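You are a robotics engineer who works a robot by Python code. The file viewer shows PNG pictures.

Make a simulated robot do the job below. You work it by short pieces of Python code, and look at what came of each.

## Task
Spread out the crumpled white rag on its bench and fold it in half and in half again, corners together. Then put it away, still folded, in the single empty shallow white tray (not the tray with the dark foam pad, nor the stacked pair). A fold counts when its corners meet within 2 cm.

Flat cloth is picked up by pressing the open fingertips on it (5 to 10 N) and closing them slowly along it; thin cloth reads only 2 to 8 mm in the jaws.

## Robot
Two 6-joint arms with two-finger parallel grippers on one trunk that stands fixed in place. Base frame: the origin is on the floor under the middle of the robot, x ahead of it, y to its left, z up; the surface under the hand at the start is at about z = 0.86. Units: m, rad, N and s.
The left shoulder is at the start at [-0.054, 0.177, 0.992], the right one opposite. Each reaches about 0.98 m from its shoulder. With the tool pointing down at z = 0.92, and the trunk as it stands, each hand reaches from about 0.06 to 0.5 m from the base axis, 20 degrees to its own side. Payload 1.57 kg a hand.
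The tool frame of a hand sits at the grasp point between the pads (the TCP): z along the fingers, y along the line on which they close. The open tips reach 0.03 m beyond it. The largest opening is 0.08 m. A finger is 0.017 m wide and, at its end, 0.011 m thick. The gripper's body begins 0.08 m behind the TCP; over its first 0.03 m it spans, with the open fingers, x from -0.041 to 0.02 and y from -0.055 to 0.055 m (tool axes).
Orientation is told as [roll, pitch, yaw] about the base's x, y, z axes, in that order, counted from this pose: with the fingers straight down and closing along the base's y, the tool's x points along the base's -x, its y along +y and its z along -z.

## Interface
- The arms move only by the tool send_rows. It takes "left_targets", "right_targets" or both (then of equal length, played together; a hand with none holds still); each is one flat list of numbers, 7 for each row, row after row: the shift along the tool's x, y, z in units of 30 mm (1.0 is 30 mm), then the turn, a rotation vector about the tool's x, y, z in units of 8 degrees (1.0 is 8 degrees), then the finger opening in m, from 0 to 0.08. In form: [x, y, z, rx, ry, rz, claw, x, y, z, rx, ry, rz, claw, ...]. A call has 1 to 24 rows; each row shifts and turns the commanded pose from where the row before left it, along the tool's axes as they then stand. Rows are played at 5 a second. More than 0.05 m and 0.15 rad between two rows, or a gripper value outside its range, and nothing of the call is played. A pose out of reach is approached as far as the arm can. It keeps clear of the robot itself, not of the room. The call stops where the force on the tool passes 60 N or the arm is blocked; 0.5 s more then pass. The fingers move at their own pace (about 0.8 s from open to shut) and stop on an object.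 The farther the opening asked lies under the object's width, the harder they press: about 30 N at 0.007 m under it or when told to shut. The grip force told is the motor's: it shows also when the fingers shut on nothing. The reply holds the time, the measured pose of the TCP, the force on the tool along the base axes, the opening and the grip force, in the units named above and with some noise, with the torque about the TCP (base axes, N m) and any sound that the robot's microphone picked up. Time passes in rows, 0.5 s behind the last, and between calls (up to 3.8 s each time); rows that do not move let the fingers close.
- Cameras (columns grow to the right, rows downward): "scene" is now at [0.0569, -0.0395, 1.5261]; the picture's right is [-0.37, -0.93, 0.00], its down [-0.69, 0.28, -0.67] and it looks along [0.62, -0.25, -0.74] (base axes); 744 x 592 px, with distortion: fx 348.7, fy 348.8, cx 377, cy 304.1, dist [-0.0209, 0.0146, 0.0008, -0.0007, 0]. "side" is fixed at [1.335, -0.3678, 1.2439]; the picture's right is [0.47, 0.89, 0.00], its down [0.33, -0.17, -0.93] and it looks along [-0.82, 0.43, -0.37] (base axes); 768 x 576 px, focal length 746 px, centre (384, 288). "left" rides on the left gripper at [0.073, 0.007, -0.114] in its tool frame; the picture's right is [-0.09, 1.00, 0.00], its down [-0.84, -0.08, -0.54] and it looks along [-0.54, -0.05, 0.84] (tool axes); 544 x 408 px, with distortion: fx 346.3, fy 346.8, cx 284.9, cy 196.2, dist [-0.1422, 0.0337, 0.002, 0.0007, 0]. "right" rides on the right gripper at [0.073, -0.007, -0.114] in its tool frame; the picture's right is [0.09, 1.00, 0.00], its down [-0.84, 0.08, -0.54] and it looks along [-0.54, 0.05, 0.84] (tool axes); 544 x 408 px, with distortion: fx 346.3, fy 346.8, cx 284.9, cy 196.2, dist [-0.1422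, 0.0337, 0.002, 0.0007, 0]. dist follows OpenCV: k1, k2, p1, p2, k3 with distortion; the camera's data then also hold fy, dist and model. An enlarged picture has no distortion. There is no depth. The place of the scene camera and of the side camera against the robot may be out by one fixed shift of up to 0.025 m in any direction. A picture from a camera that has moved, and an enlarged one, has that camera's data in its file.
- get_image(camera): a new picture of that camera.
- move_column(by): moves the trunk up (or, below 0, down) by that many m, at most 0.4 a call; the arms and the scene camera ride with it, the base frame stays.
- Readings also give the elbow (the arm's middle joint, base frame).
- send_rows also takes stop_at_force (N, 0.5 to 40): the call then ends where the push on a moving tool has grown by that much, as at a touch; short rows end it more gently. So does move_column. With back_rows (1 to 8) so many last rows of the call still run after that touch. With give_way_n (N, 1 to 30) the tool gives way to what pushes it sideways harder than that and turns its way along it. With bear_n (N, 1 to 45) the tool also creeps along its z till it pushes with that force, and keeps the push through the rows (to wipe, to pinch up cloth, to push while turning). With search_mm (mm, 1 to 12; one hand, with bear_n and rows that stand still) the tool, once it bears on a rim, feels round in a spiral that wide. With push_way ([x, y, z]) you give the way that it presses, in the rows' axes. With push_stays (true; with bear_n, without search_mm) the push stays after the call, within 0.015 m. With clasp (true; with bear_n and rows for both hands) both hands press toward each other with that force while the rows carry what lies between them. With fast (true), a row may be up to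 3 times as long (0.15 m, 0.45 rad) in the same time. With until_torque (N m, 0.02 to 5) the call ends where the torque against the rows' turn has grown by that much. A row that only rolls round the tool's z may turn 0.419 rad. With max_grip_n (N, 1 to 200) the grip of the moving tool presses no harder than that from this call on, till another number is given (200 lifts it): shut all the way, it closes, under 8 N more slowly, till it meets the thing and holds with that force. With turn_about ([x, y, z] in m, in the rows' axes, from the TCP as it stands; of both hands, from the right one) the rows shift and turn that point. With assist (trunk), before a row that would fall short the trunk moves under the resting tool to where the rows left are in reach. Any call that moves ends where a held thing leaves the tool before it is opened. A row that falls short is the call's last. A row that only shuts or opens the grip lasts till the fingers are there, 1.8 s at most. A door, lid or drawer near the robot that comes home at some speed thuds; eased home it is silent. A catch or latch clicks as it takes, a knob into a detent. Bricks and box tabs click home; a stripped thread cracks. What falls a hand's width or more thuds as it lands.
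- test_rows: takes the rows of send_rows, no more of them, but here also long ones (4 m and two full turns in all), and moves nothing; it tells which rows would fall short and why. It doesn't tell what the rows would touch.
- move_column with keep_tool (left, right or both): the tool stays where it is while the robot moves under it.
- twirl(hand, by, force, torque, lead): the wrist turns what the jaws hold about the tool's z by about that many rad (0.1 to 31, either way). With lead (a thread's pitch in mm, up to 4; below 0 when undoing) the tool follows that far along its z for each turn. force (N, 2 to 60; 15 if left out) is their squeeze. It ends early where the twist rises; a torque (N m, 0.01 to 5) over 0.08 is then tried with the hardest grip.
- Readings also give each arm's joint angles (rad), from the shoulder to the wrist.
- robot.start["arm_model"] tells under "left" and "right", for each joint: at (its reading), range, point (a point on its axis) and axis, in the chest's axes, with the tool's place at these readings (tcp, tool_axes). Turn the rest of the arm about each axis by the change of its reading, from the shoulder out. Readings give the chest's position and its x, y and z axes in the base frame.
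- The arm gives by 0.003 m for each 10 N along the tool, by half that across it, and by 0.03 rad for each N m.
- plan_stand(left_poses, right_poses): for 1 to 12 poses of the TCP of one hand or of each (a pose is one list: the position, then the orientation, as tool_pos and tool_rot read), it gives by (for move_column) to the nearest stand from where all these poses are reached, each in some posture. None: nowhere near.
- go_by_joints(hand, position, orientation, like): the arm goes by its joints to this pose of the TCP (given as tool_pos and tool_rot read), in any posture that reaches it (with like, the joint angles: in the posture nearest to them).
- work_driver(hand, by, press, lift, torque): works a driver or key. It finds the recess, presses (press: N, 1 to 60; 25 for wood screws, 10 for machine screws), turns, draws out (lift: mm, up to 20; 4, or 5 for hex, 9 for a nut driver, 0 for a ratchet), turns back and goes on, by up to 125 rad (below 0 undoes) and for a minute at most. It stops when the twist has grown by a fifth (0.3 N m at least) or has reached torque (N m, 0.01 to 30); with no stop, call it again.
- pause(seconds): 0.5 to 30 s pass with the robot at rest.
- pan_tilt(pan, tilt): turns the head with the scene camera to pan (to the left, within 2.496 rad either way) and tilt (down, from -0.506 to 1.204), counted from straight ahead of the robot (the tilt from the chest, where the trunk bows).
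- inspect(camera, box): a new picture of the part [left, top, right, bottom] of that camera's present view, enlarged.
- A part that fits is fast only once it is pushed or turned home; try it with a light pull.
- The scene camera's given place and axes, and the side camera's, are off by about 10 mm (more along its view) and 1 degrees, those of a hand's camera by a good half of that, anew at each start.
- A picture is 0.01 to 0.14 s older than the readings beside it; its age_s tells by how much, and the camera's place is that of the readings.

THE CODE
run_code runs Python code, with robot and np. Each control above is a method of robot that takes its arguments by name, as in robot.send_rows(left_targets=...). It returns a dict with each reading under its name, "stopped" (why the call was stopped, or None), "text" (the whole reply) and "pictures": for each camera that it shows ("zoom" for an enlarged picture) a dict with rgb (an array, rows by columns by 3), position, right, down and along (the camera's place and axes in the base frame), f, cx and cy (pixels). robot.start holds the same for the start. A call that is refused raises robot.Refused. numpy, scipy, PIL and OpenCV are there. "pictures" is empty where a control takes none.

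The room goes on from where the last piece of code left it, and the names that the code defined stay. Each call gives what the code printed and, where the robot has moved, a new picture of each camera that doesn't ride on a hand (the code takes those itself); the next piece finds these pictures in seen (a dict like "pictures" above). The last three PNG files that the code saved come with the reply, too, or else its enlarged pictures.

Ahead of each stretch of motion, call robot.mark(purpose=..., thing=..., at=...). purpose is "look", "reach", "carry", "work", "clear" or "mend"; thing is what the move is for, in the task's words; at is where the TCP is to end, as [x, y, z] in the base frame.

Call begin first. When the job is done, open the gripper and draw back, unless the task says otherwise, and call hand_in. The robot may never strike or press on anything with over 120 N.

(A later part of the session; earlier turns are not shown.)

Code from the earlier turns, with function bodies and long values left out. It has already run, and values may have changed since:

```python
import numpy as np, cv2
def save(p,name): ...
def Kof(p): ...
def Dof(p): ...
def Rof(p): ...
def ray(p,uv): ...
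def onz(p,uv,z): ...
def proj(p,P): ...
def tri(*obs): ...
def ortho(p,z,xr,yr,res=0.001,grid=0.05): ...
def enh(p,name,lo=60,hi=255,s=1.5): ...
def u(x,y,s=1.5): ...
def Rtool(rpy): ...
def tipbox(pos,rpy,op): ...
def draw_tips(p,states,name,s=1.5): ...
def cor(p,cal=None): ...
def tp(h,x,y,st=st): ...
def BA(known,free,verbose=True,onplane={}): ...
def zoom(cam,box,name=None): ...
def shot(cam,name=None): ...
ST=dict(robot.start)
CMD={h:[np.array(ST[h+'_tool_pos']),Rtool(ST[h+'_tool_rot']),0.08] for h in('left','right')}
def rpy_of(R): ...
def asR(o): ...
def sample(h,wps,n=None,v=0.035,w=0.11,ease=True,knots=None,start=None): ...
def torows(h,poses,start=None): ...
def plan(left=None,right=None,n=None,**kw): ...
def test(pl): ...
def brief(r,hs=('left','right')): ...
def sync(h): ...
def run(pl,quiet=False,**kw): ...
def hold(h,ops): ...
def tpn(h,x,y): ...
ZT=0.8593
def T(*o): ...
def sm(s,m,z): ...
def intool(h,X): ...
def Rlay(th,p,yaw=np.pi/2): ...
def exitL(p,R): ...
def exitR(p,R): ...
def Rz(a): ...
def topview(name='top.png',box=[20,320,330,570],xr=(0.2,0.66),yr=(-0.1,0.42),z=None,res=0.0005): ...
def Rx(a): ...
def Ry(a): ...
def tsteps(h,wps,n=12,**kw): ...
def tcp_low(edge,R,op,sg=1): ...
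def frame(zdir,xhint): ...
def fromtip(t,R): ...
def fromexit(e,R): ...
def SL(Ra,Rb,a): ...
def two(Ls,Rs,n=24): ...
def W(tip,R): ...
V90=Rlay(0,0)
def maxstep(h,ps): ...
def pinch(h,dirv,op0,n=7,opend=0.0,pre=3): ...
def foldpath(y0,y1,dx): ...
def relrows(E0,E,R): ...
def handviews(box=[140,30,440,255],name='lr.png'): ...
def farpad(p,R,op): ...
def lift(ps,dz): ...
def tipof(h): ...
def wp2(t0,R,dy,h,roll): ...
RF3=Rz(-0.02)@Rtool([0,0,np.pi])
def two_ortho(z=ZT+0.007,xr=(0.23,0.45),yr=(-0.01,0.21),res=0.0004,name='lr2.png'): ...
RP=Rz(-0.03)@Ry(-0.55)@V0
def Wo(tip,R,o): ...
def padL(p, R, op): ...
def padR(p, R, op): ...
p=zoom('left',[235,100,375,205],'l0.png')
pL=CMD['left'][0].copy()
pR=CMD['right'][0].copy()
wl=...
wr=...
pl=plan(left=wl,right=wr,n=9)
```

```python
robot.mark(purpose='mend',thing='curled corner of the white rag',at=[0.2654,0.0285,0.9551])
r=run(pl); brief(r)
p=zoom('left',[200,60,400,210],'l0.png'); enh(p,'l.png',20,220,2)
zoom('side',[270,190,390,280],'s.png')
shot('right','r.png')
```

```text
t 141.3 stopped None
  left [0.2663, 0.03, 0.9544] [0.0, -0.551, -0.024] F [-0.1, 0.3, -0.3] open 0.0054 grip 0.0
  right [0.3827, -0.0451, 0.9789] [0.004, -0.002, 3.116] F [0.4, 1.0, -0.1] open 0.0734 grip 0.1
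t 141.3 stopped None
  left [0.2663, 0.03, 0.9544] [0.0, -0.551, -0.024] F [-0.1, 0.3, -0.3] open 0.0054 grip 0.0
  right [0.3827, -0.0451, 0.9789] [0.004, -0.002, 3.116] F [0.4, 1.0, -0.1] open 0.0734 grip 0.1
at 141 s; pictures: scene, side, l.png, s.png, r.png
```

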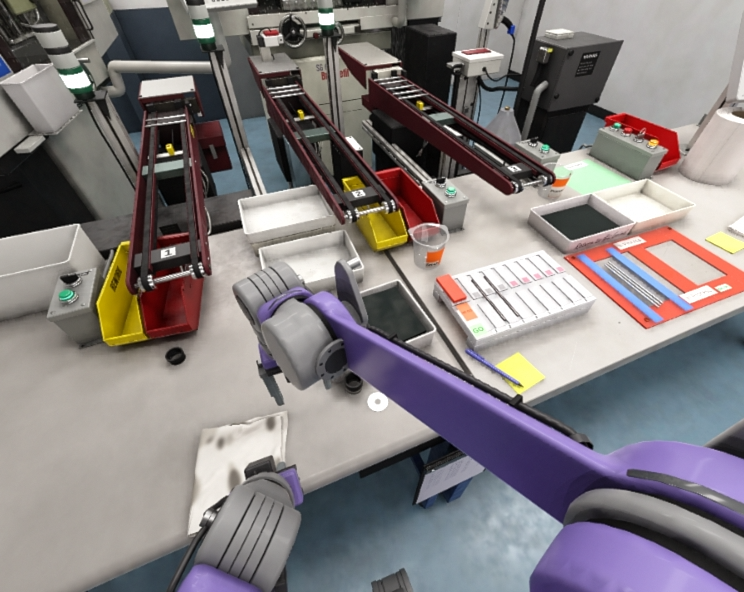

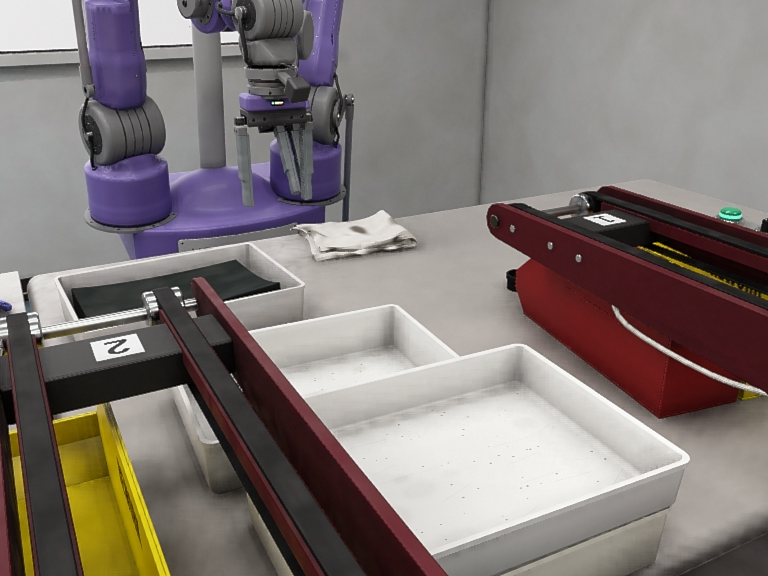

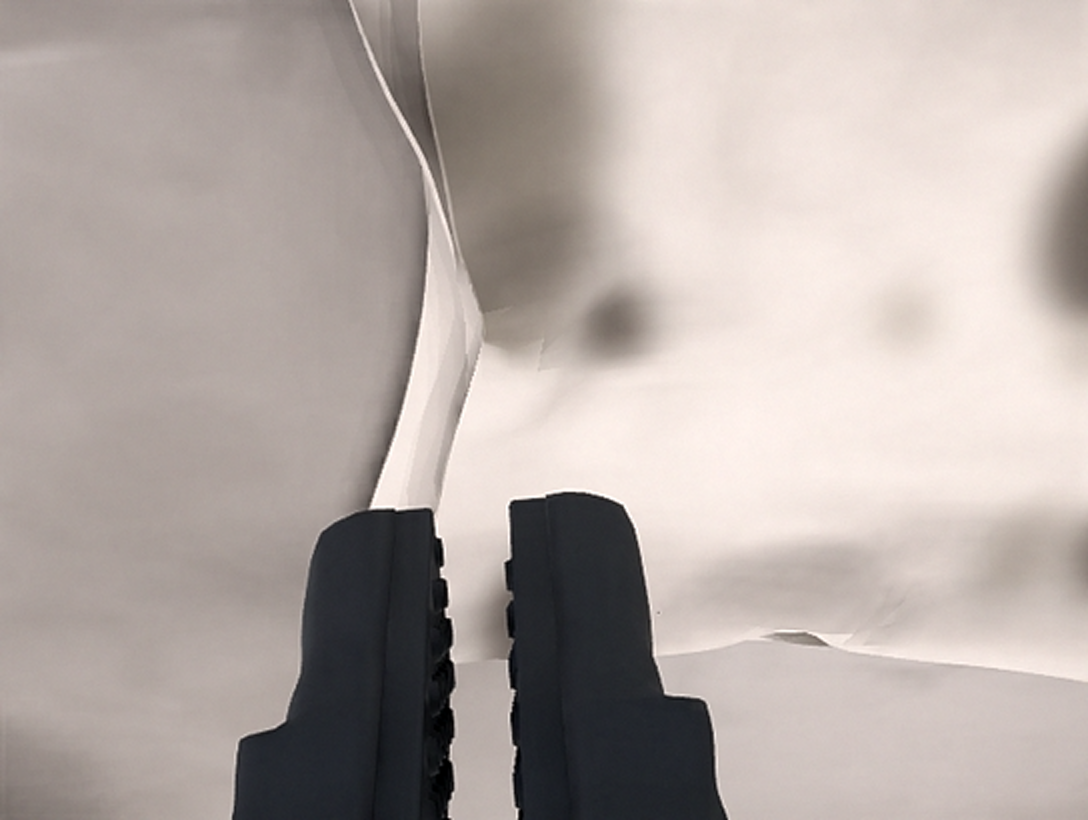

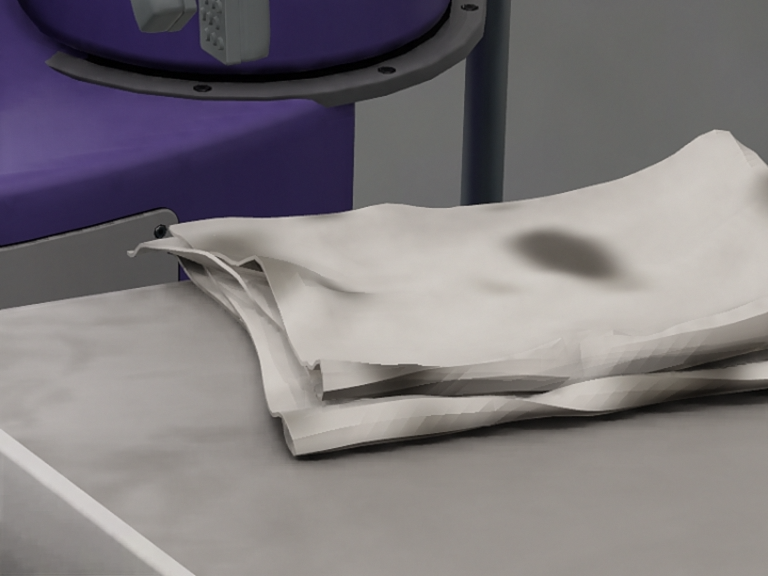

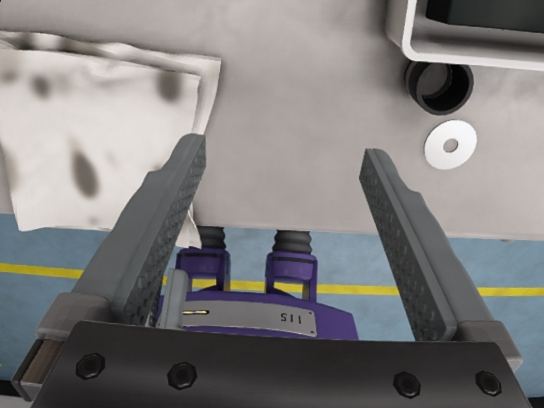

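```python
pl_=shot('left','l.png')
pr_=zoom('right',[140,195,240,270],'r0.png'); enh(pr_,'r.png',20,230,2)
ps_=zoom('side',[280,205,340,250],'s.png')
```

```text
at 141 s; pictures: r0.png, r.png, s.png
```

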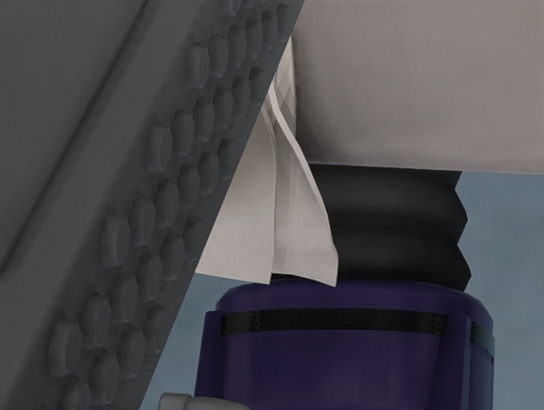

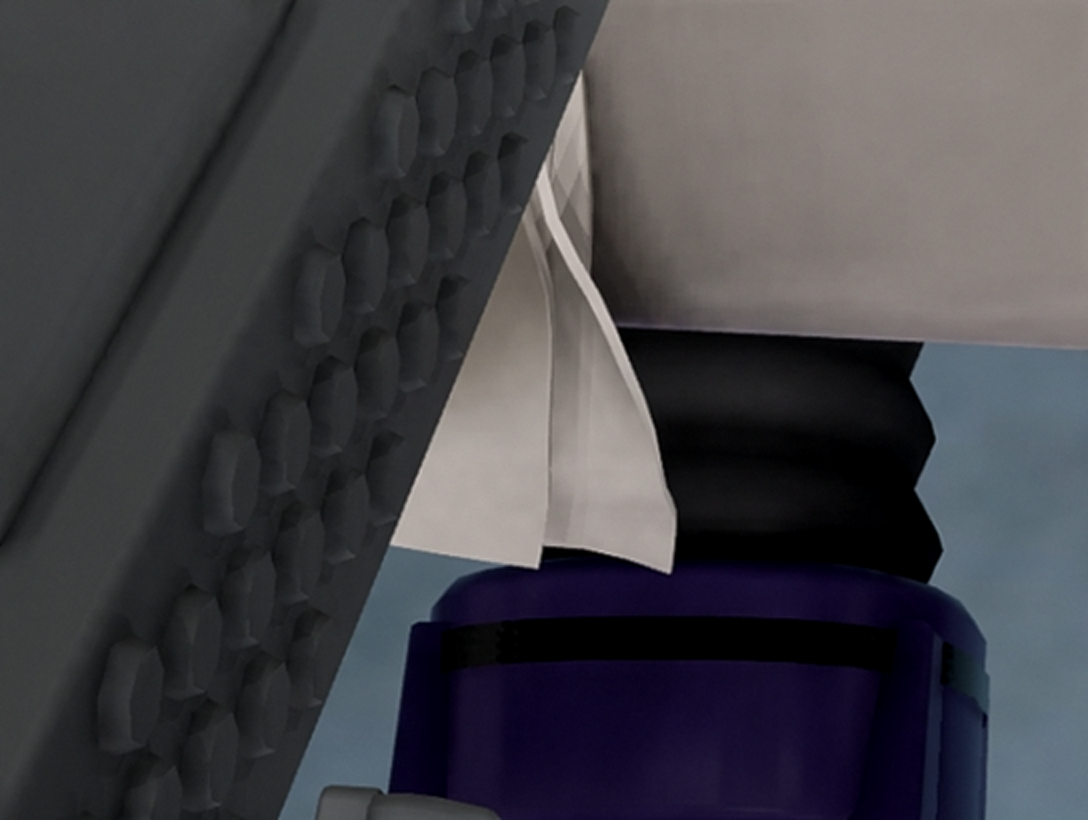

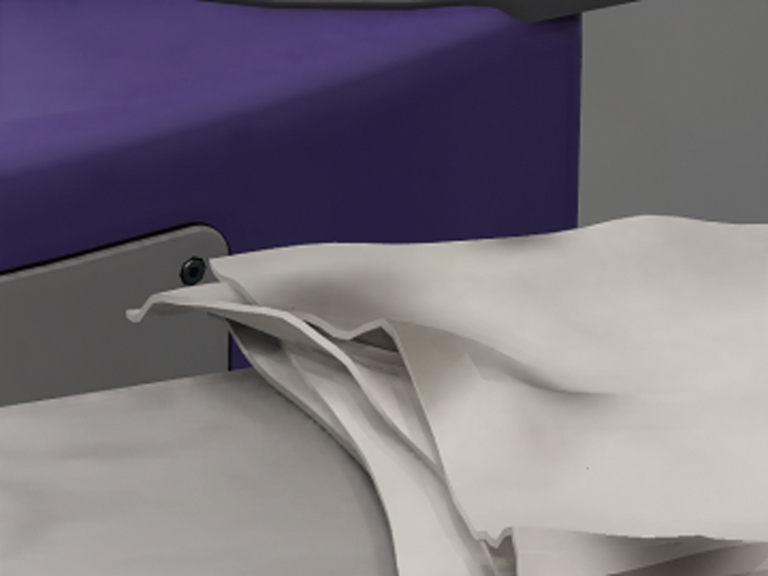

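```python
pl2=zoom('left',[220,0,340,90],'l0.png'); enh(pl2,'l.png',20,220,2)
```

```text
at 141 s; pictures: l0.png, l.png
```

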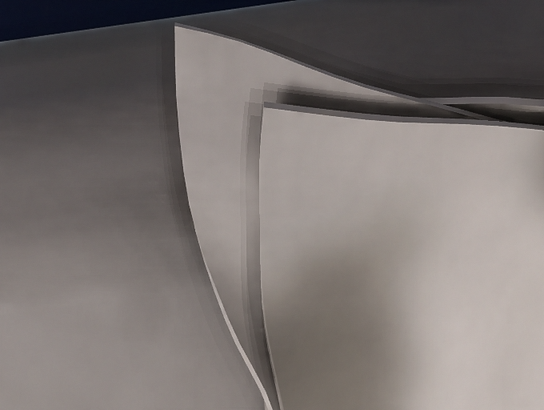

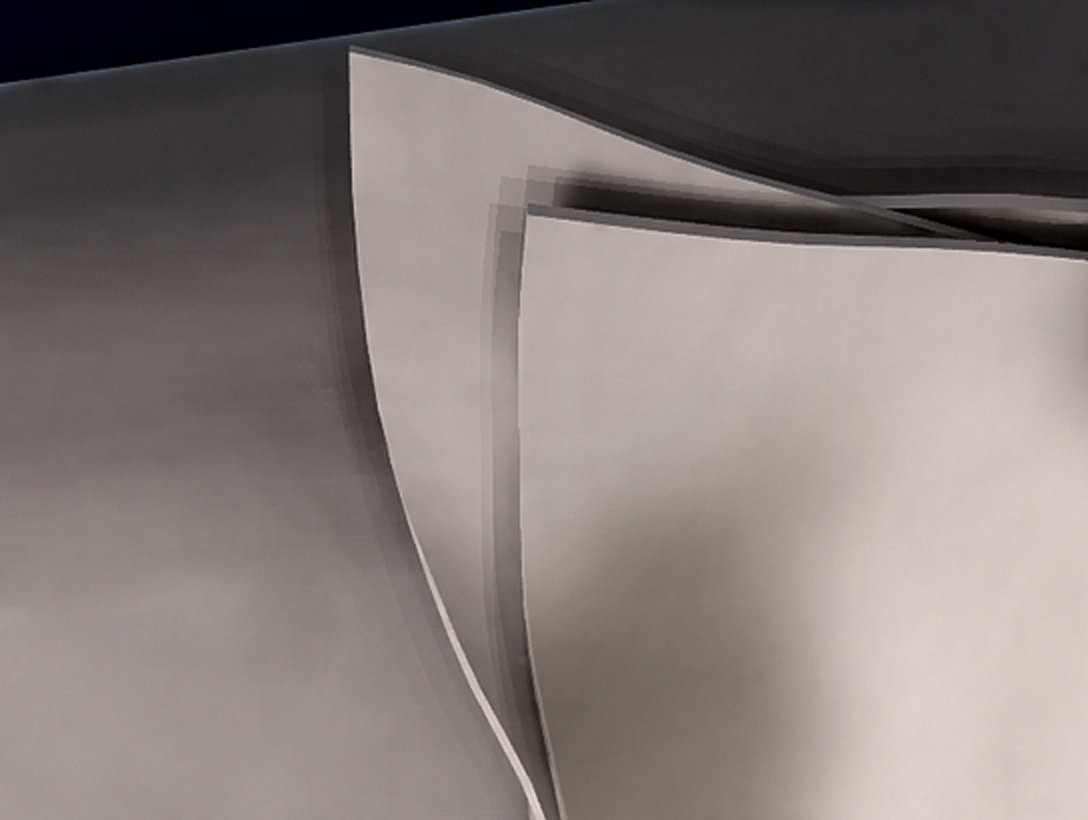

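```python
A3=T((pl2,(175,25)),(pr_,(335,286)),(ps_,(128,312)))
A4=T((pl2,(264,106)),(pr_,(270,284)),(ps_,(212,260)))
print(A3);print(A4)
print(T((pl2,(175,25)),(pr_,(335,286))),T((pl2,(264,106)),(pr_,(270,284))))
pr2=zoom('right',[150,30,250,105],'r0.png'); enh(pr2,'r.png',60,240,2)
ps2=zoom('side',[300,230,360,275],'s.png')
topview('top.png',box=[160,390,330,550],xr=(0.22,0.46),yr=(-0.03,0.21),res=0.0003)
```

```text
(array([0.24033398, 0.02106157, 0.85697609]), [array([1.9, 3.8]), array([-2.6,  3.1]), array([-4.5,  5.9])])
(array([0.24667892, 0.03029374, 0.86428625]), [array([1.4, 3.7]), array([-3.7,  3. ]), array([-5.5,  6.3])])
(array([0.24037137, 0.02079724, 0.85616859]), [array([-0.4, -0.2]), array([-0.2, -0.1])]) (array([0.24670476, 0.02999095, 0.86350332]), [array([-1.3, -0.3]), array([-0.9, -0.2])])
at 141 s; pictures: r.png, s.png, top.png
```

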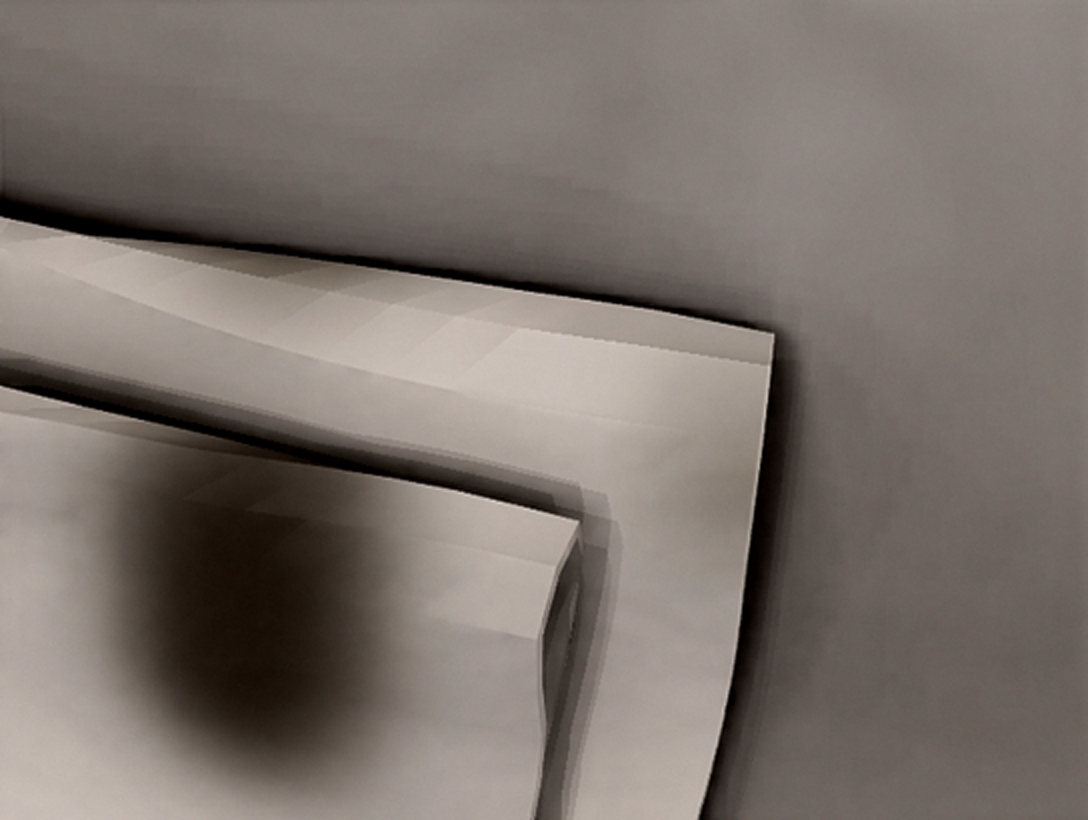

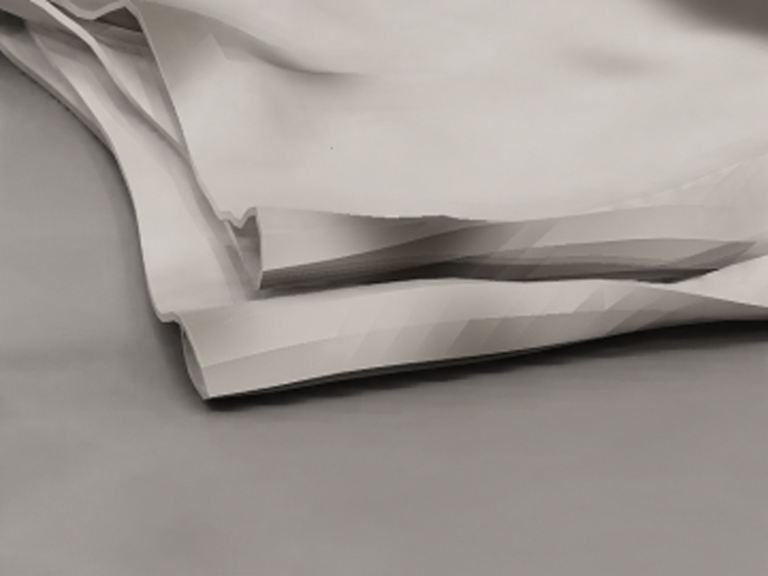

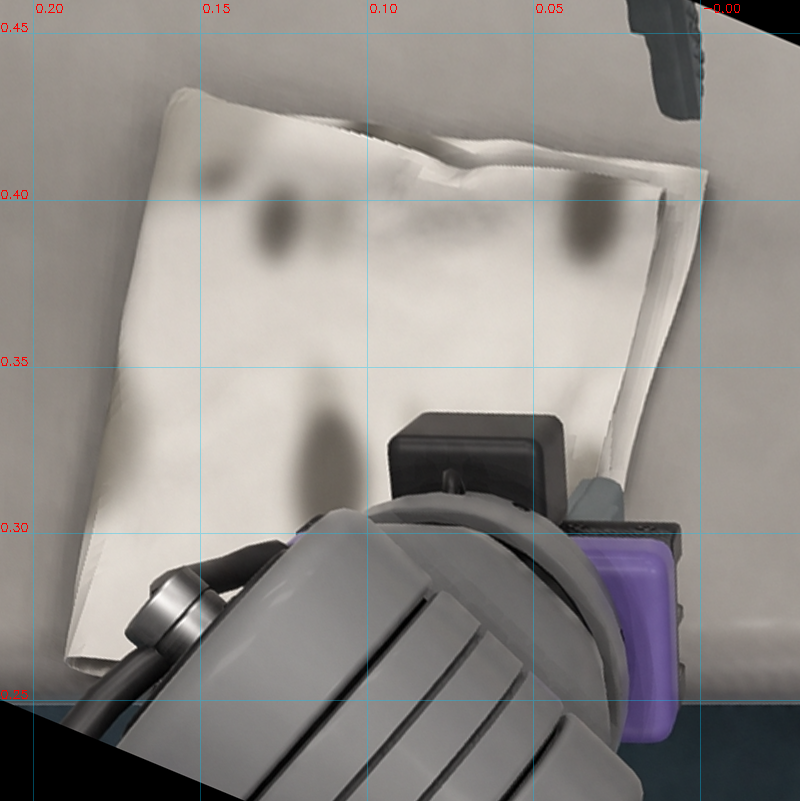

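```python
import inspect as _i
pL0=shot('left','l.png'); pR0=shot('right','r.png')
from PIL import Image
def sv(im,name):
    if isinstance(im,np.ndarray): im=Image.fromarray(im)
    im.save(name)
a=ortho(cor(pL0),0.865,(0.22,0.46),(-0.03,0.21),0.0003,0.05); sv(a,'ol.png')
b=ortho(cor(pR0),0.865,(0.22,0.46),(-0.03,0.21),0.0003,0.05); sv(b,'or.png')
pl3=zoom('left',[230,0,544,150],'l0.png'); enh(pl3,'l.png',20,230,2)
```

```text
at 141 s; pictures: or.png, l0.png, l.png
```

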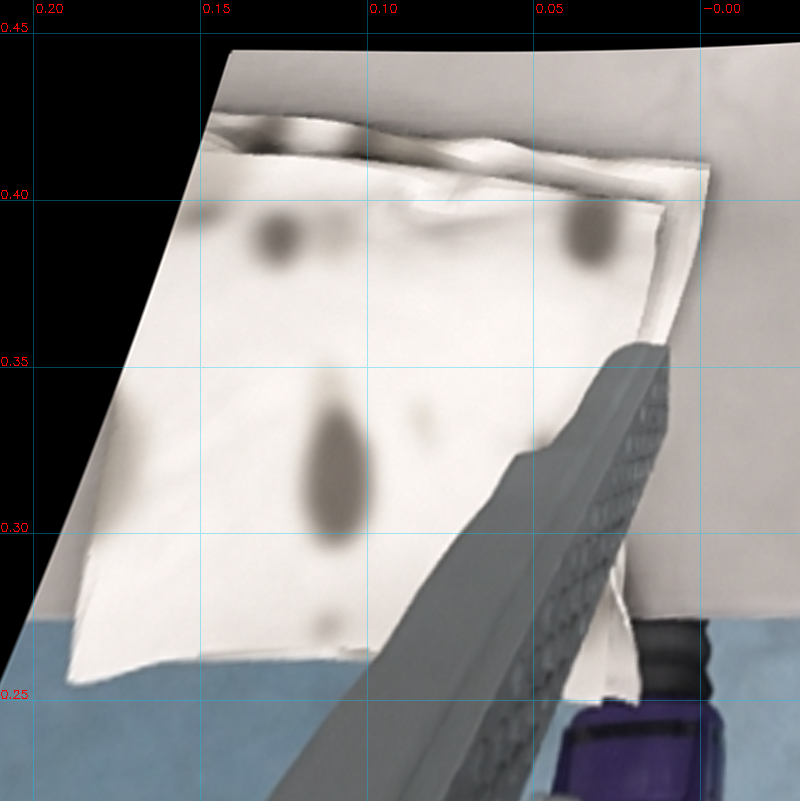

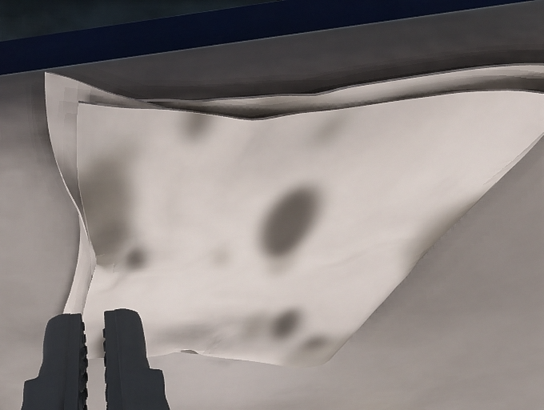

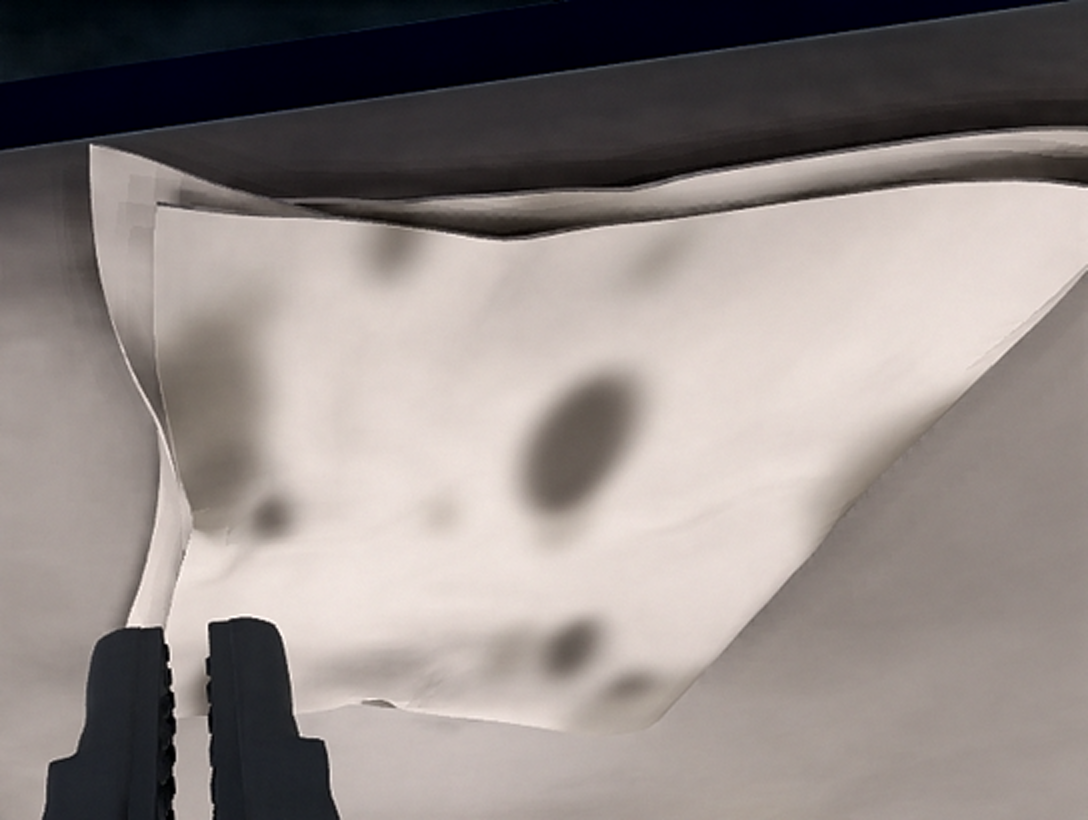

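```python
pt1=zoom('scene',[245,200,385,310],'t1.png')
pt2=zoom('side',[150,280,490,535],'t2.png')
print(pt1['rgb'].shape,pt2['rgb'].shape)
```

```text
(590, 744, 3) (576, 768, 3)
at 141 s; pictures: t1.png, t2.png
```

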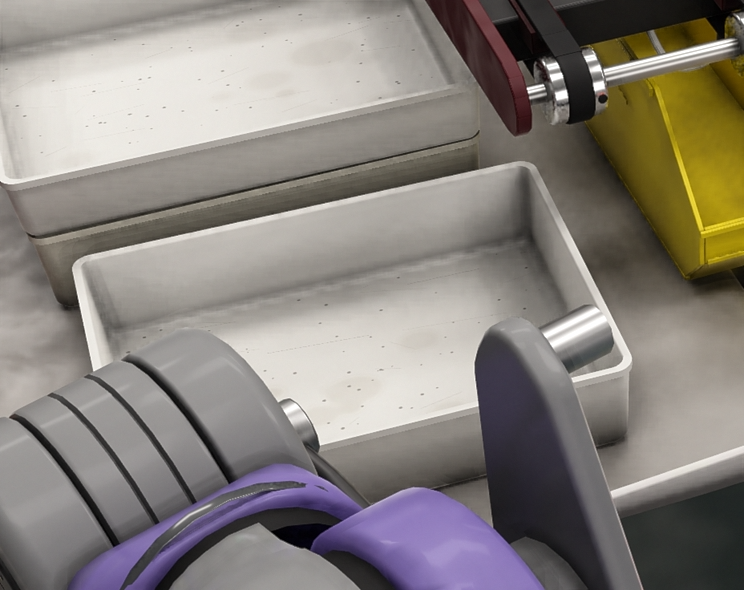

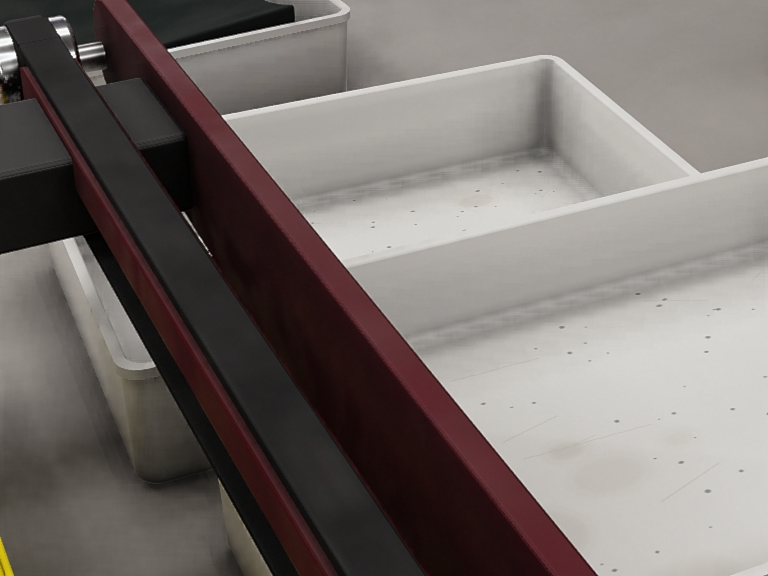

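```python
c1=cor(pt1); c2=cor(pt2)
print('far right rim', T((pt1,(533,160)),(pt2,(118,375))))
for n,uv in [('far left outer',(71,260)),('far right outer',(533,159)),('near right outer',(635,368)),('near mid outer',(400,427)),('left mid outer',(91,365))]:
    print(n,np.round(onz(c1,uv,0.913),4))
for n,uv in [('far left floor',(110,330)),('far right floor',(531,237)),('right floor',(560,305))]:
    print(n,np.round(onz(c1,uv,0.8625),4))
for n,uv in [('near left rim',(551,53)),('left rim',(700,173)),('near rim',(222,115)),('far right rim',(118,375)),('right rim',(51,243))]:
    print(n,np.round(onz(c2,uv,0.913),4))
for n,uv in [('near left floor',(550,148)),('near floor',(300,198)),('left floor',(598,197))]:
    print(n,np.round(onz(c2,uv,0.8625),4))
print('bottom near right',np.round(onz(c1,(628,438),ZT),4),'bottom far right',np.round(onz(c2,(140,484),ZT),4))
print('stack near left rim', T((pt1,(8,186)),(pt2,(768,158))))
print(np.round(onz(c1,(8,186),0.965),4),np.round(onz(c1,(65,307),ZT),4))
print('conveyor end',np.round(onz(c1,(527,125),1.0),3))
print(T((pt1,(570,90)),(pt2,(40,40))))
```

```text
far right rim (array([ 0.86262633, -0.28484442,  0.9112644 ]), [array([ 1.4, -0.1]), array([ 1.8, -0.1])])
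far left outer [ 0.8724 -0.0376  0.913 ]
far right outer [ 0.8613 -0.2838  0.913 ]
near right outer [ 0.6829 -0.2743  0.913 ]
near mid outer [ 0.6877 -0.1586  0.913 ]
left mid outer [ 0.7876 -0.0329  0.913 ]
far left floor [ 0.8733 -0.0453  0.8625]
far right floor [ 0.8602 -0.2782  0.8625]
right floor [ 0.7985 -0.2736  0.8625]
near left rim [ 0.6983 -0.0325  0.913 ]
left rim [ 0.8348 -0.037   0.913 ]
near rim [ 0.69   -0.1928  0.913 ]
far right rim [ 0.865 -0.286  0.913]
right rim [ 0.7672 -0.2854  0.913 ]
near left floor [ 0.6984 -0.033   0.8625]
near floor [ 0.689  -0.1589  0.8625]
left floor [ 0.7526 -0.0372  0.8625]
bottom near right [ 0.6915 -0.2718  0.8593] bottom far right [ 0.8541 -0.2805  0.8593]
stack near left rim (array([ 0.8857118 , -0.02906436,  0.94745309]), [array([23.6,  8.6]), array([ 26.4, -15. ])])
[ 0.8715 -0.0204  0.965 ] [ 0.906  -0.0261  0.8593]
conveyor end [ 0.771 -0.257  1.   ]
(array([ 0.78553071, -0.28367867,  1.003341  ]), [array([-0.1,  0.1]), array([-0.5,  0.1])])
at 141 s; pictures: none, as the robot has not moved
```

```python
print(np.round(Rlay(0.8,0),3)); print(np.round(RP,3)); print(np.round(RF3,3))
for k in ST:
    if 'joint' in k or 'elbow' in k or 'chest' in k: print(k,ST[k])
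for h in ('left','right'):
    print(h,[(j['range']) for j in robot.start['arm_model'][h]['joints']] if 'joints' in robot.start['arm_model'][h] else robot.start['arm_model'][h])
def ps1(h,tip,R):
    p=fromtip(tip,R); pose=list(map(float,p))+list(map(float,rpy_of(R)))
    try: r=robot.plan_stand(**{h+'_poses':[pose]}); return r.get('by'), r['text'][:110]
    except Exception as e: return str(e)
for th in (0.9,1.1,1.3):
    for x in (0.80,0.83,0.85):
        for yw in (np.pi/2,-np.pi/2):
            print('left',th,x,round(yw,1),ps1('left',(x,-0.07,1.02),Rz(-0.1)@Rlay(th,0,yw))[0],'right',ps1('right',(x,-0.205,1.02),Rz(-0.05)@Rlay(th,0,yw))[0])
```

```text
[[-0.    -0.697  0.717]
 [-1.     0.     0.   ]
 [-0.    -0.717 -0.697]]
[[-0.852  0.03   0.522]
 [ 0.026  1.    -0.016]
 [-0.523  0.    -0.853]]
[[ 1.   -0.02  0.  ]
 [-0.02 -1.    0.  ]
 [ 0.    0.   -1.  ]]
left_joint angles [-0.67, -0.478, 0.0, 1.988, -0.468, 1.037, 0.775]
left_elbow [-0.1327, 0.2718, 1.3142]
right_joint angles [-0.316, 0.051, 0.0, 1.815, -0.047, 1.438, -2.798]
right_elbow [0.0132, -0.1706, 1.3303]
chest position [-0.0838, 0.0, 0.9965]
chest axes [[0.9899, 0.0, -0.1418], [0.0, 1.0, 0.0], [0.1418, 0.0, 0.9899]]
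left joints allow a turn about the tool's z of [3.665, -2.094]
right joints allow a turn about the tool's z of [5.76, -0.175]
left {'at': [-0.05812, 0.1302, 0.0, 1.4193, -0.0082, 1.42873, 0.05829], 'range': [[-2.25147, 2.25147], [-0.90757, 1.46608], [0.0, 0.0], [0.48869, 2.9147], [-2.86234, 2.86234], [-2.00713, 2.00713], [-3.00197, 3.00197]], 'point': [[0.03, 0.1766, -0.1619], [0.03, 0.1766, 0.0], [0.0434, 0.1758, 0.1021], [0.0745, 0.174, 0.3403], [0.3871, 0.1558, 0.3881], [0.487, 0.15, 0.3881], [0.4962, 0.15, 0.3238]], 'axis': [[0.0, 0.0, 1.0], [0.0, 0.0, 0.0], [0.0, 0.0, 0.0], [0.0, 0.0, 0.0], [-0.9983, 0.058, 0.0], [0.058, 0.9983, 0.0082], [-0.1418, 0.0001, 0.9899]], 'slides': [False, False, False, False, False, False, False], 'tcp': [0.5182, 0.15, 0.1703], 'tool_axes': [[-0.9899, 0.0003, -0.1418], [0.0003, 1.0, -0.0001], [0.1418, -0.0001, -0.9899]]}
right {'at': [0.06318, 0.2892, 0.0, 1.22679, 0.00908, 1.42838, -0.0637], 'range': [[-2.25147, 2.25147], [-0.90757, 1.46608], [0.0, 0.0], [0.48869, 2.9147], [-2.86234, 2.86234], [-2.00713, 2.00713], [-3.00197, 3.00197]], 'point': [[0.03, -0.1766, -0.1619], [0.03, -0.1766, 0.0], [0.0593, -0.1784, 0.0987], [0.1277, -0.1827, 0.329], [0.4253, -0.2016, 0.4358], [0.5251, -0.2079, 0.4358], [0.5343, -0.2079, 0.3714]], 'axis': [[0.0, 0.0, -1.0], [0.0, 0.0, 0.0], [0.0, 0.0, 0.0], [0.0, 0.0, 0.0], [0.998, -0.0632, 0.0], [0.0632, 0.998, 0.0091], [0.1422, 0.0, -0.9898]], 'slides': [False, False, False, False, False, False, False], 'tcp': [0.5564, -0.2079, 0.218], 'tool_axes': [[-0.9898, 0.0002, -0.1422], [0.0002, 1.0, 0.0001], [0.1422, 0.0, -0.9898]]}
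left 0.9 0.8 1.6 None right 0.0
left 0.9 0.8 -1.6 None right 0.0
left 0.9 0.83 1.6 None right 0.0
left 0.9 0.83 -1.6 None right 0.0
left 0.9 0.85 1.6 None right None
left 0.9 0.85 -1.6 None right None
left 1.1 0.8 1.6 None right 0.0
left 1.1 0.8 -1.6 None right 0.0
left 1.1 0.83 1.6 None right 0.0
left 1.1 0.83 -1.6 None right 0.0
left 1.1 0.85 1.6 None right 0.0
left 1.1 0.85 -1.6 None right 0.0
left 1.3 0.8 1.6 None right 0.0
left 1.3 0.8 -1.6 None right 0.0
left 1.3 0.83 1.6 None right 0.0
left 1.3 0.83 -1.6 None right 0.0
left 1.3 0.85 1.6 None right 0.0
left 1.3 0.85 -1.6 None right 0.0
at 141 s; pictures: scene, side
```

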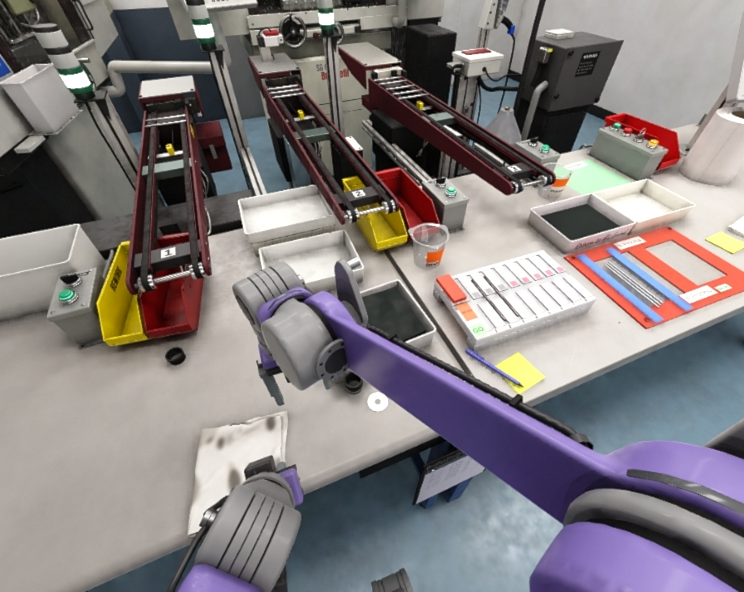

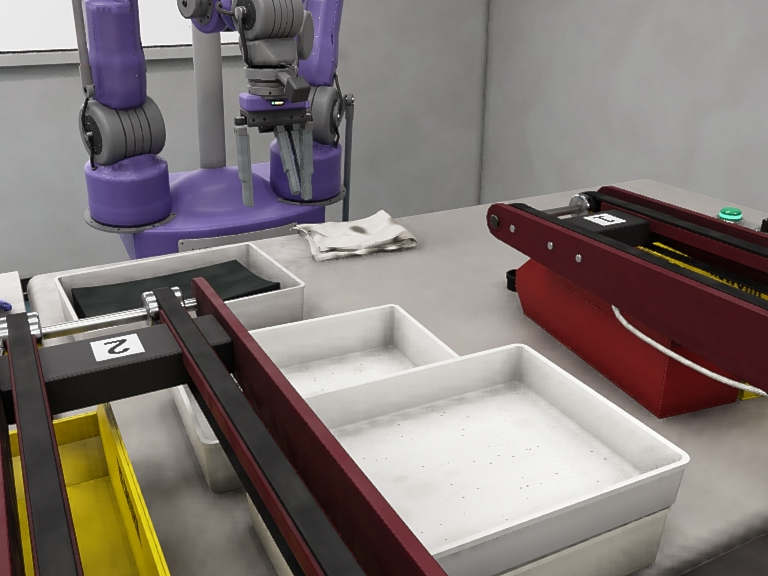

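```python
for (x,z) in [(0.85,1.02),(0.83,1.0),(0.80,0.97),(0.77,0.94),(0.75,0.925),(0.73,0.91),(0.72,0.90)]:
    out=[]
    for h,y,yaw in (('left',-0.07,-0.05),('left',-0.07,-0.25),('right',-0.205,-0.05)):
        best=None
        for th in np.arange(0.2,1.6,0.1):
            b=ps1(h,(x,y,z),Rz(yaw)@Rlay(th,0,np.pi/2))
            if b[0]==0.0: best=round(th,1);break
        out.append(best)
    print(x,z,out)
```

```text
0.85 1.02 [None, np.float64(1.2), np.float64(1.0)]
0.83 1.0 [None, np.float64(1.1), np.float64(0.9)]
0.8 0.97 [None, None, np.float64(0.7)]
0.77 0.94 [None, None, np.float64(0.6)]
0.75 0.925 [None, None, np.float64(0.5)]
0.73 0.91 [None, None, np.float64(0.4)]
0.72 0.9 [None, None, np.float64(0.3)]
at 141 s; pictures: scene, side
```

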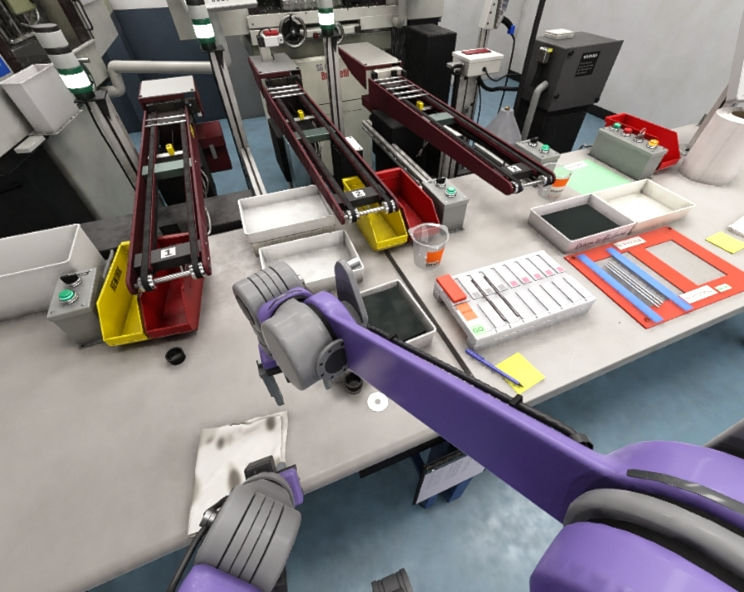

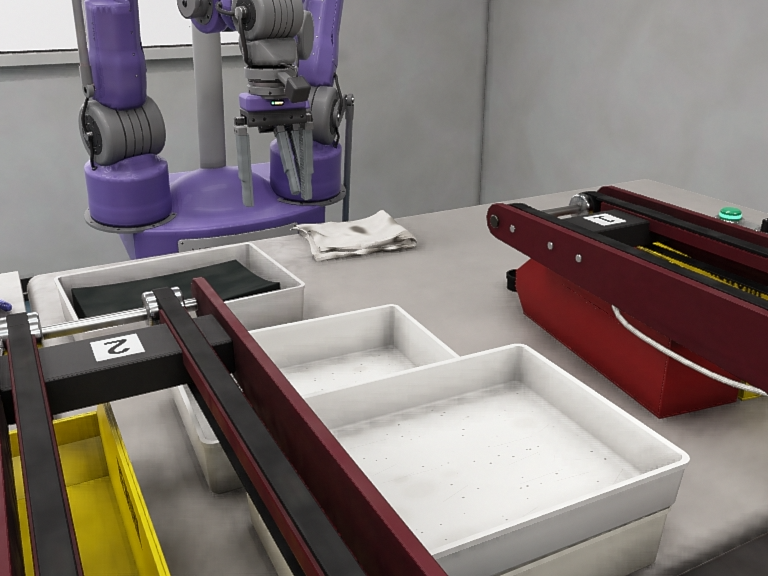

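```python
def pose6(tip,R):
    p=fromtip(tip,R); return list(map(float,p))+list(map(float,rpy_of(R)))
def ps2(tl,Rl,tr,Rr):
    try:
        r=robot.plan_stand(left_poses=[pose6(tl,Rl)],right_poses=[pose6(tr,Rr)]); return r.get('by'), r['text'][:300]
    except Exception as e: return str(e),''
print(ps2((0.75,-0.07,0.925),Rz(-0.25)@Rlay(0.9,0),(0.745,-0.205,0.925),Rz(-0.05)@Rlay(0.9,0,-np.pi/2)))
for th in (0.8,):
  for yl in (np.pi/2,-np.pi/2):
    for yr in (np.pi/2,-np.pi/2):
        Ls=[W((0.5,0.1,1.1),Rz(-0.1)@Rlay(0.9,0,yl)),W((0.845,-0.07,1.02),Rz(-0.2)@Rlay(1.25,0,yl)),W((0.8,-0.07,0.97),Rz(-0.2)@Rlay(1.05,0,yl)),W((0.73,-0.07,0.91),Rz(-0.2)@Rlay(th,0,yl))]
        Rs=[W((0.55,-0.1,1.1),Rz(0)@Rlay(0.6,0,yr)),W((0.84,-0.205,1.02),Rz(-0.05)@Rlay(1.25,0,yr)),W((0.795,-0.205,0.97),Rz(-0.05)@Rlay(1.05,0,yr)),W((0.725,-0.205,0.91),Rz(-0.05)@Rlay(th,0,yr))]
        try: print(round(yl,1),round(yr,1),two(Ls,Rs)[:900])
        except Exception as e: print(e)
```

```text
(-0.1, 'by: -0.1')
1.6 1.6 every row is in reach
1.6 -1.6 left hand would fall short: row 7, 8, 9, 10 (row 7: the arm would meet the other arm; short by 0.042 m and 0.052 rad; the last pose is in reach with the trunk moved by -0.1 m; with assist the robot looks for a place from which the rows are in reach)
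right hand would fall short: row 2, 3, 4, 5, 6, 7, 8, 9, 10, 11, 12, 13, 14, 15, 16, 17, 18, 19, 20, 21, 22, 23, 24 (row 2: joint 6 at its end (1 is at the shoulder); short by 0.041 m and 0.279 rad; another posture of the arm reaches the last pose; with assist the robot looks for a place from which the rows are in reach)
-1.6 1.6 every row is in reach
-1.6 -1.6 left hand would fall short: row 9, 10 (row 9: the arm would meet the other arm; short by 0.034 m and 0.017 rad; the last pose is in reach with the trunk moved by -0.1 m; with assist the robot looks for a place from which the rows are in reach)
right hand would fall short: row 2, 3, 4, 5, 6, 7, 8, 9, 10, 11, 12, 13, 14, 15, 16, 17, 18, 19, 20, 21, 22, 23, 24 (row 2: joint 6 at its end (1 is at the shoulder); short by 0.041 m and 0.279 rad; another posture of the arm reaches the last pose; with assist the robot looks for a place from which the rows are in reach)
at 141 s; pictures: scene, side
```

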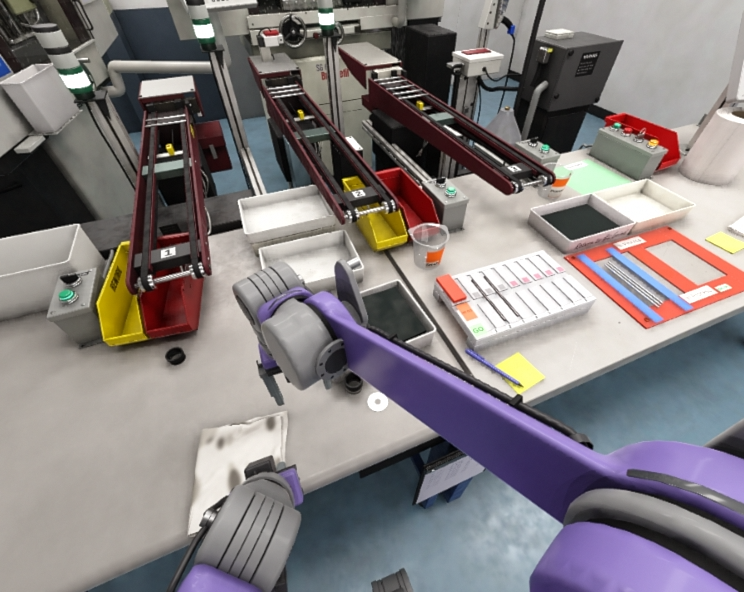

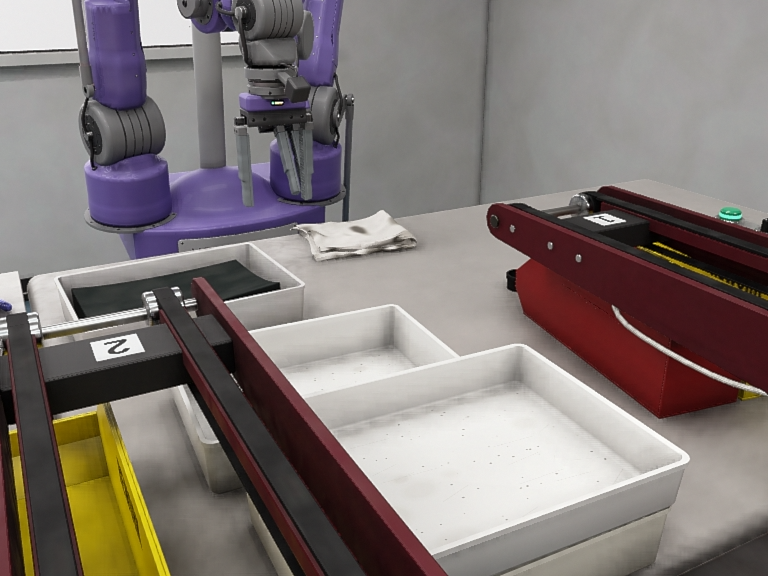

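```python
for n,a,b in [('top apex',(580,520),(262,270)),('top upper1',(557,565),(260,240)),('top upper2',(539,637),(255,208)),('low apex',(774,335),(206,398)),('low upper',(771,365),(200,363)),('low top',(765,440),(183,318))]:
    X,res=T((pr2,(a[0]/2,a[1]/2)),(ps2,b)); print(n,np.round(X,4),res)
sc=zoom('scene',[240,395,310,451],'sc.png')
```

```text
Traceback (most recent call last):
  File "code102", line 2, in <module>
    X,res=T((pr2,(a[0]/2,a[1]/2)),(ps2,b)); print(n,np.round(X,4),res)
          ~^^^^^^^^^^^^^^^^^^^^^^^^^^^^^^^
  File "code16", line 4, in T
    X,e=tri(*[(cor(p),uv) for p,uv in o]); return X,e
               ~~~^^^
  File "code7", line 7, in cor
    d=(cal or CAL)[p['cam']]; R=Rof(p); q=dict(p)
                   ~^^^^^^^
TypeError: 'function' object is not subscriptable
at 141 s; pictures: none, as the robot has not moved
```

```python
sd2=zoom('side',[300,230,360,275],'s.png')
for n,a,b in [('top apex',(580,520),(262,270)),('top upper1',(557,565),(260,240)),('top upper2',(539,637),(255,208)),('low apex',(774,335),(206,398)),('low upper',(771,365),(200,363)),('low top',(765,440),(183,318))]:
    X,res=T((pr2,(a[0]/2,a[1]/2)),(sd2,b)); print(n,np.round(X,4),res)
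sc=zoom('scene',[240,395,310,451],'sc.png')
```

```text
top apex [0.3999 0.0082 0.8723] [array([1.3, 0.4]), array([0.8, 0.2])]
top upper1 [0.3976 0.0091 0.875 ] [array([2.1, 0.7]), array([1.7, 0. ])]
top upper2 [0.3937 0.0101 0.8775] [array([1.1, 0.3]), array([0.6, 0.2])]
low apex [ 0.4099 -0.0032  0.8621] [array([2.7, 1. ]), array([2.5, 0.1])]
low upper [ 0.4089 -0.0034  0.866 ] [array([1.9, 0.7]), array([1.5, 0.2])]
low top [ 0.4051 -0.0036  0.8702] [array([2.5, 1. ]), array([2.2, 0.1])]
at 141 s; pictures: s.png, sc.png
```

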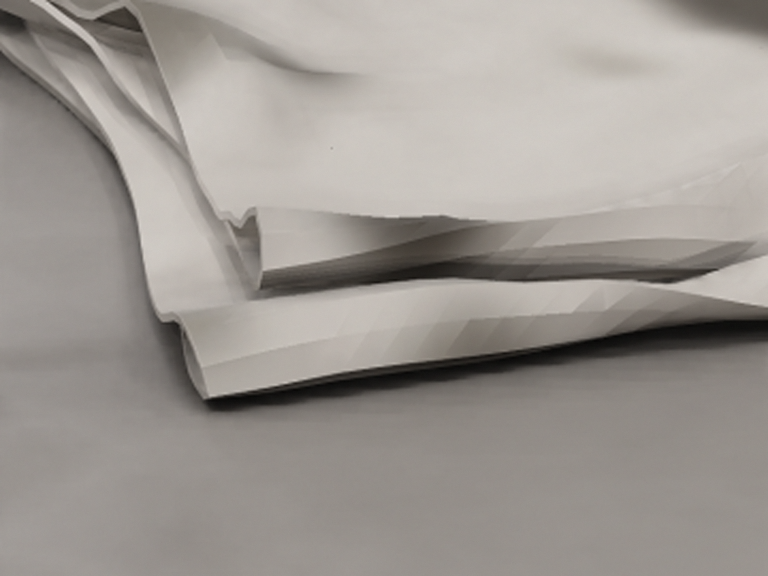

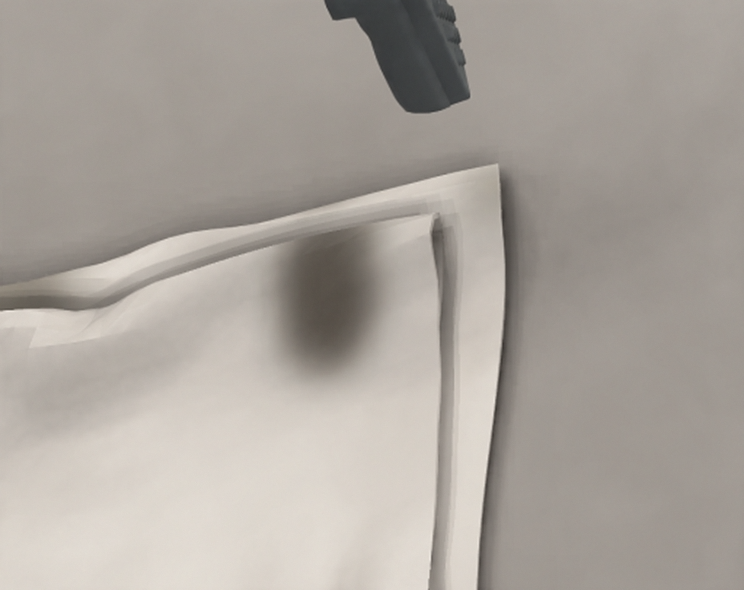

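```python
RPIN=Rz(-0.03)@Rlay(0.55,0,-np.pi/2)
RT=Rz(-0.15)@V90
print(np.round(RPIN,2),np.round(RT,2))
wl=[Wo((0.287,0.09,0.925),SL(RP,RPIN,0.55),0.004),Wo((0.293,0.135,0.900),SL(RP,RPIN,0.93),0.003),Wo((0.293,0.135,0.881),RPIN,0.003)]
wr=[Wo((0.392,-0.01,0.935),SL(RF3,RT,0.55),0.045),Wo((0.395,0.021,0.903),SL(RF3,RT,0.95),0.026),Wo((0.395,0.022,0.884),RT,0.024)]
pl=plan(left=wl,right=wr,n=15)
print(maxstep('left',pl['left']),maxstep('right',pl['right']),test(pl))
```

```text
[[ 0.03  0.85  0.52]
 [ 1.   -0.03 -0.02]
 [-0.    0.52 -0.85]] [[-0.15 -0.99  0.  ]
 [-0.99  0.15  0.  ]
 [ 0.    0.   -1.  ]]
(0.012, 0.117) (0.012, 0.127) every row is in reach
at 141 s; pictures: scene, side
```

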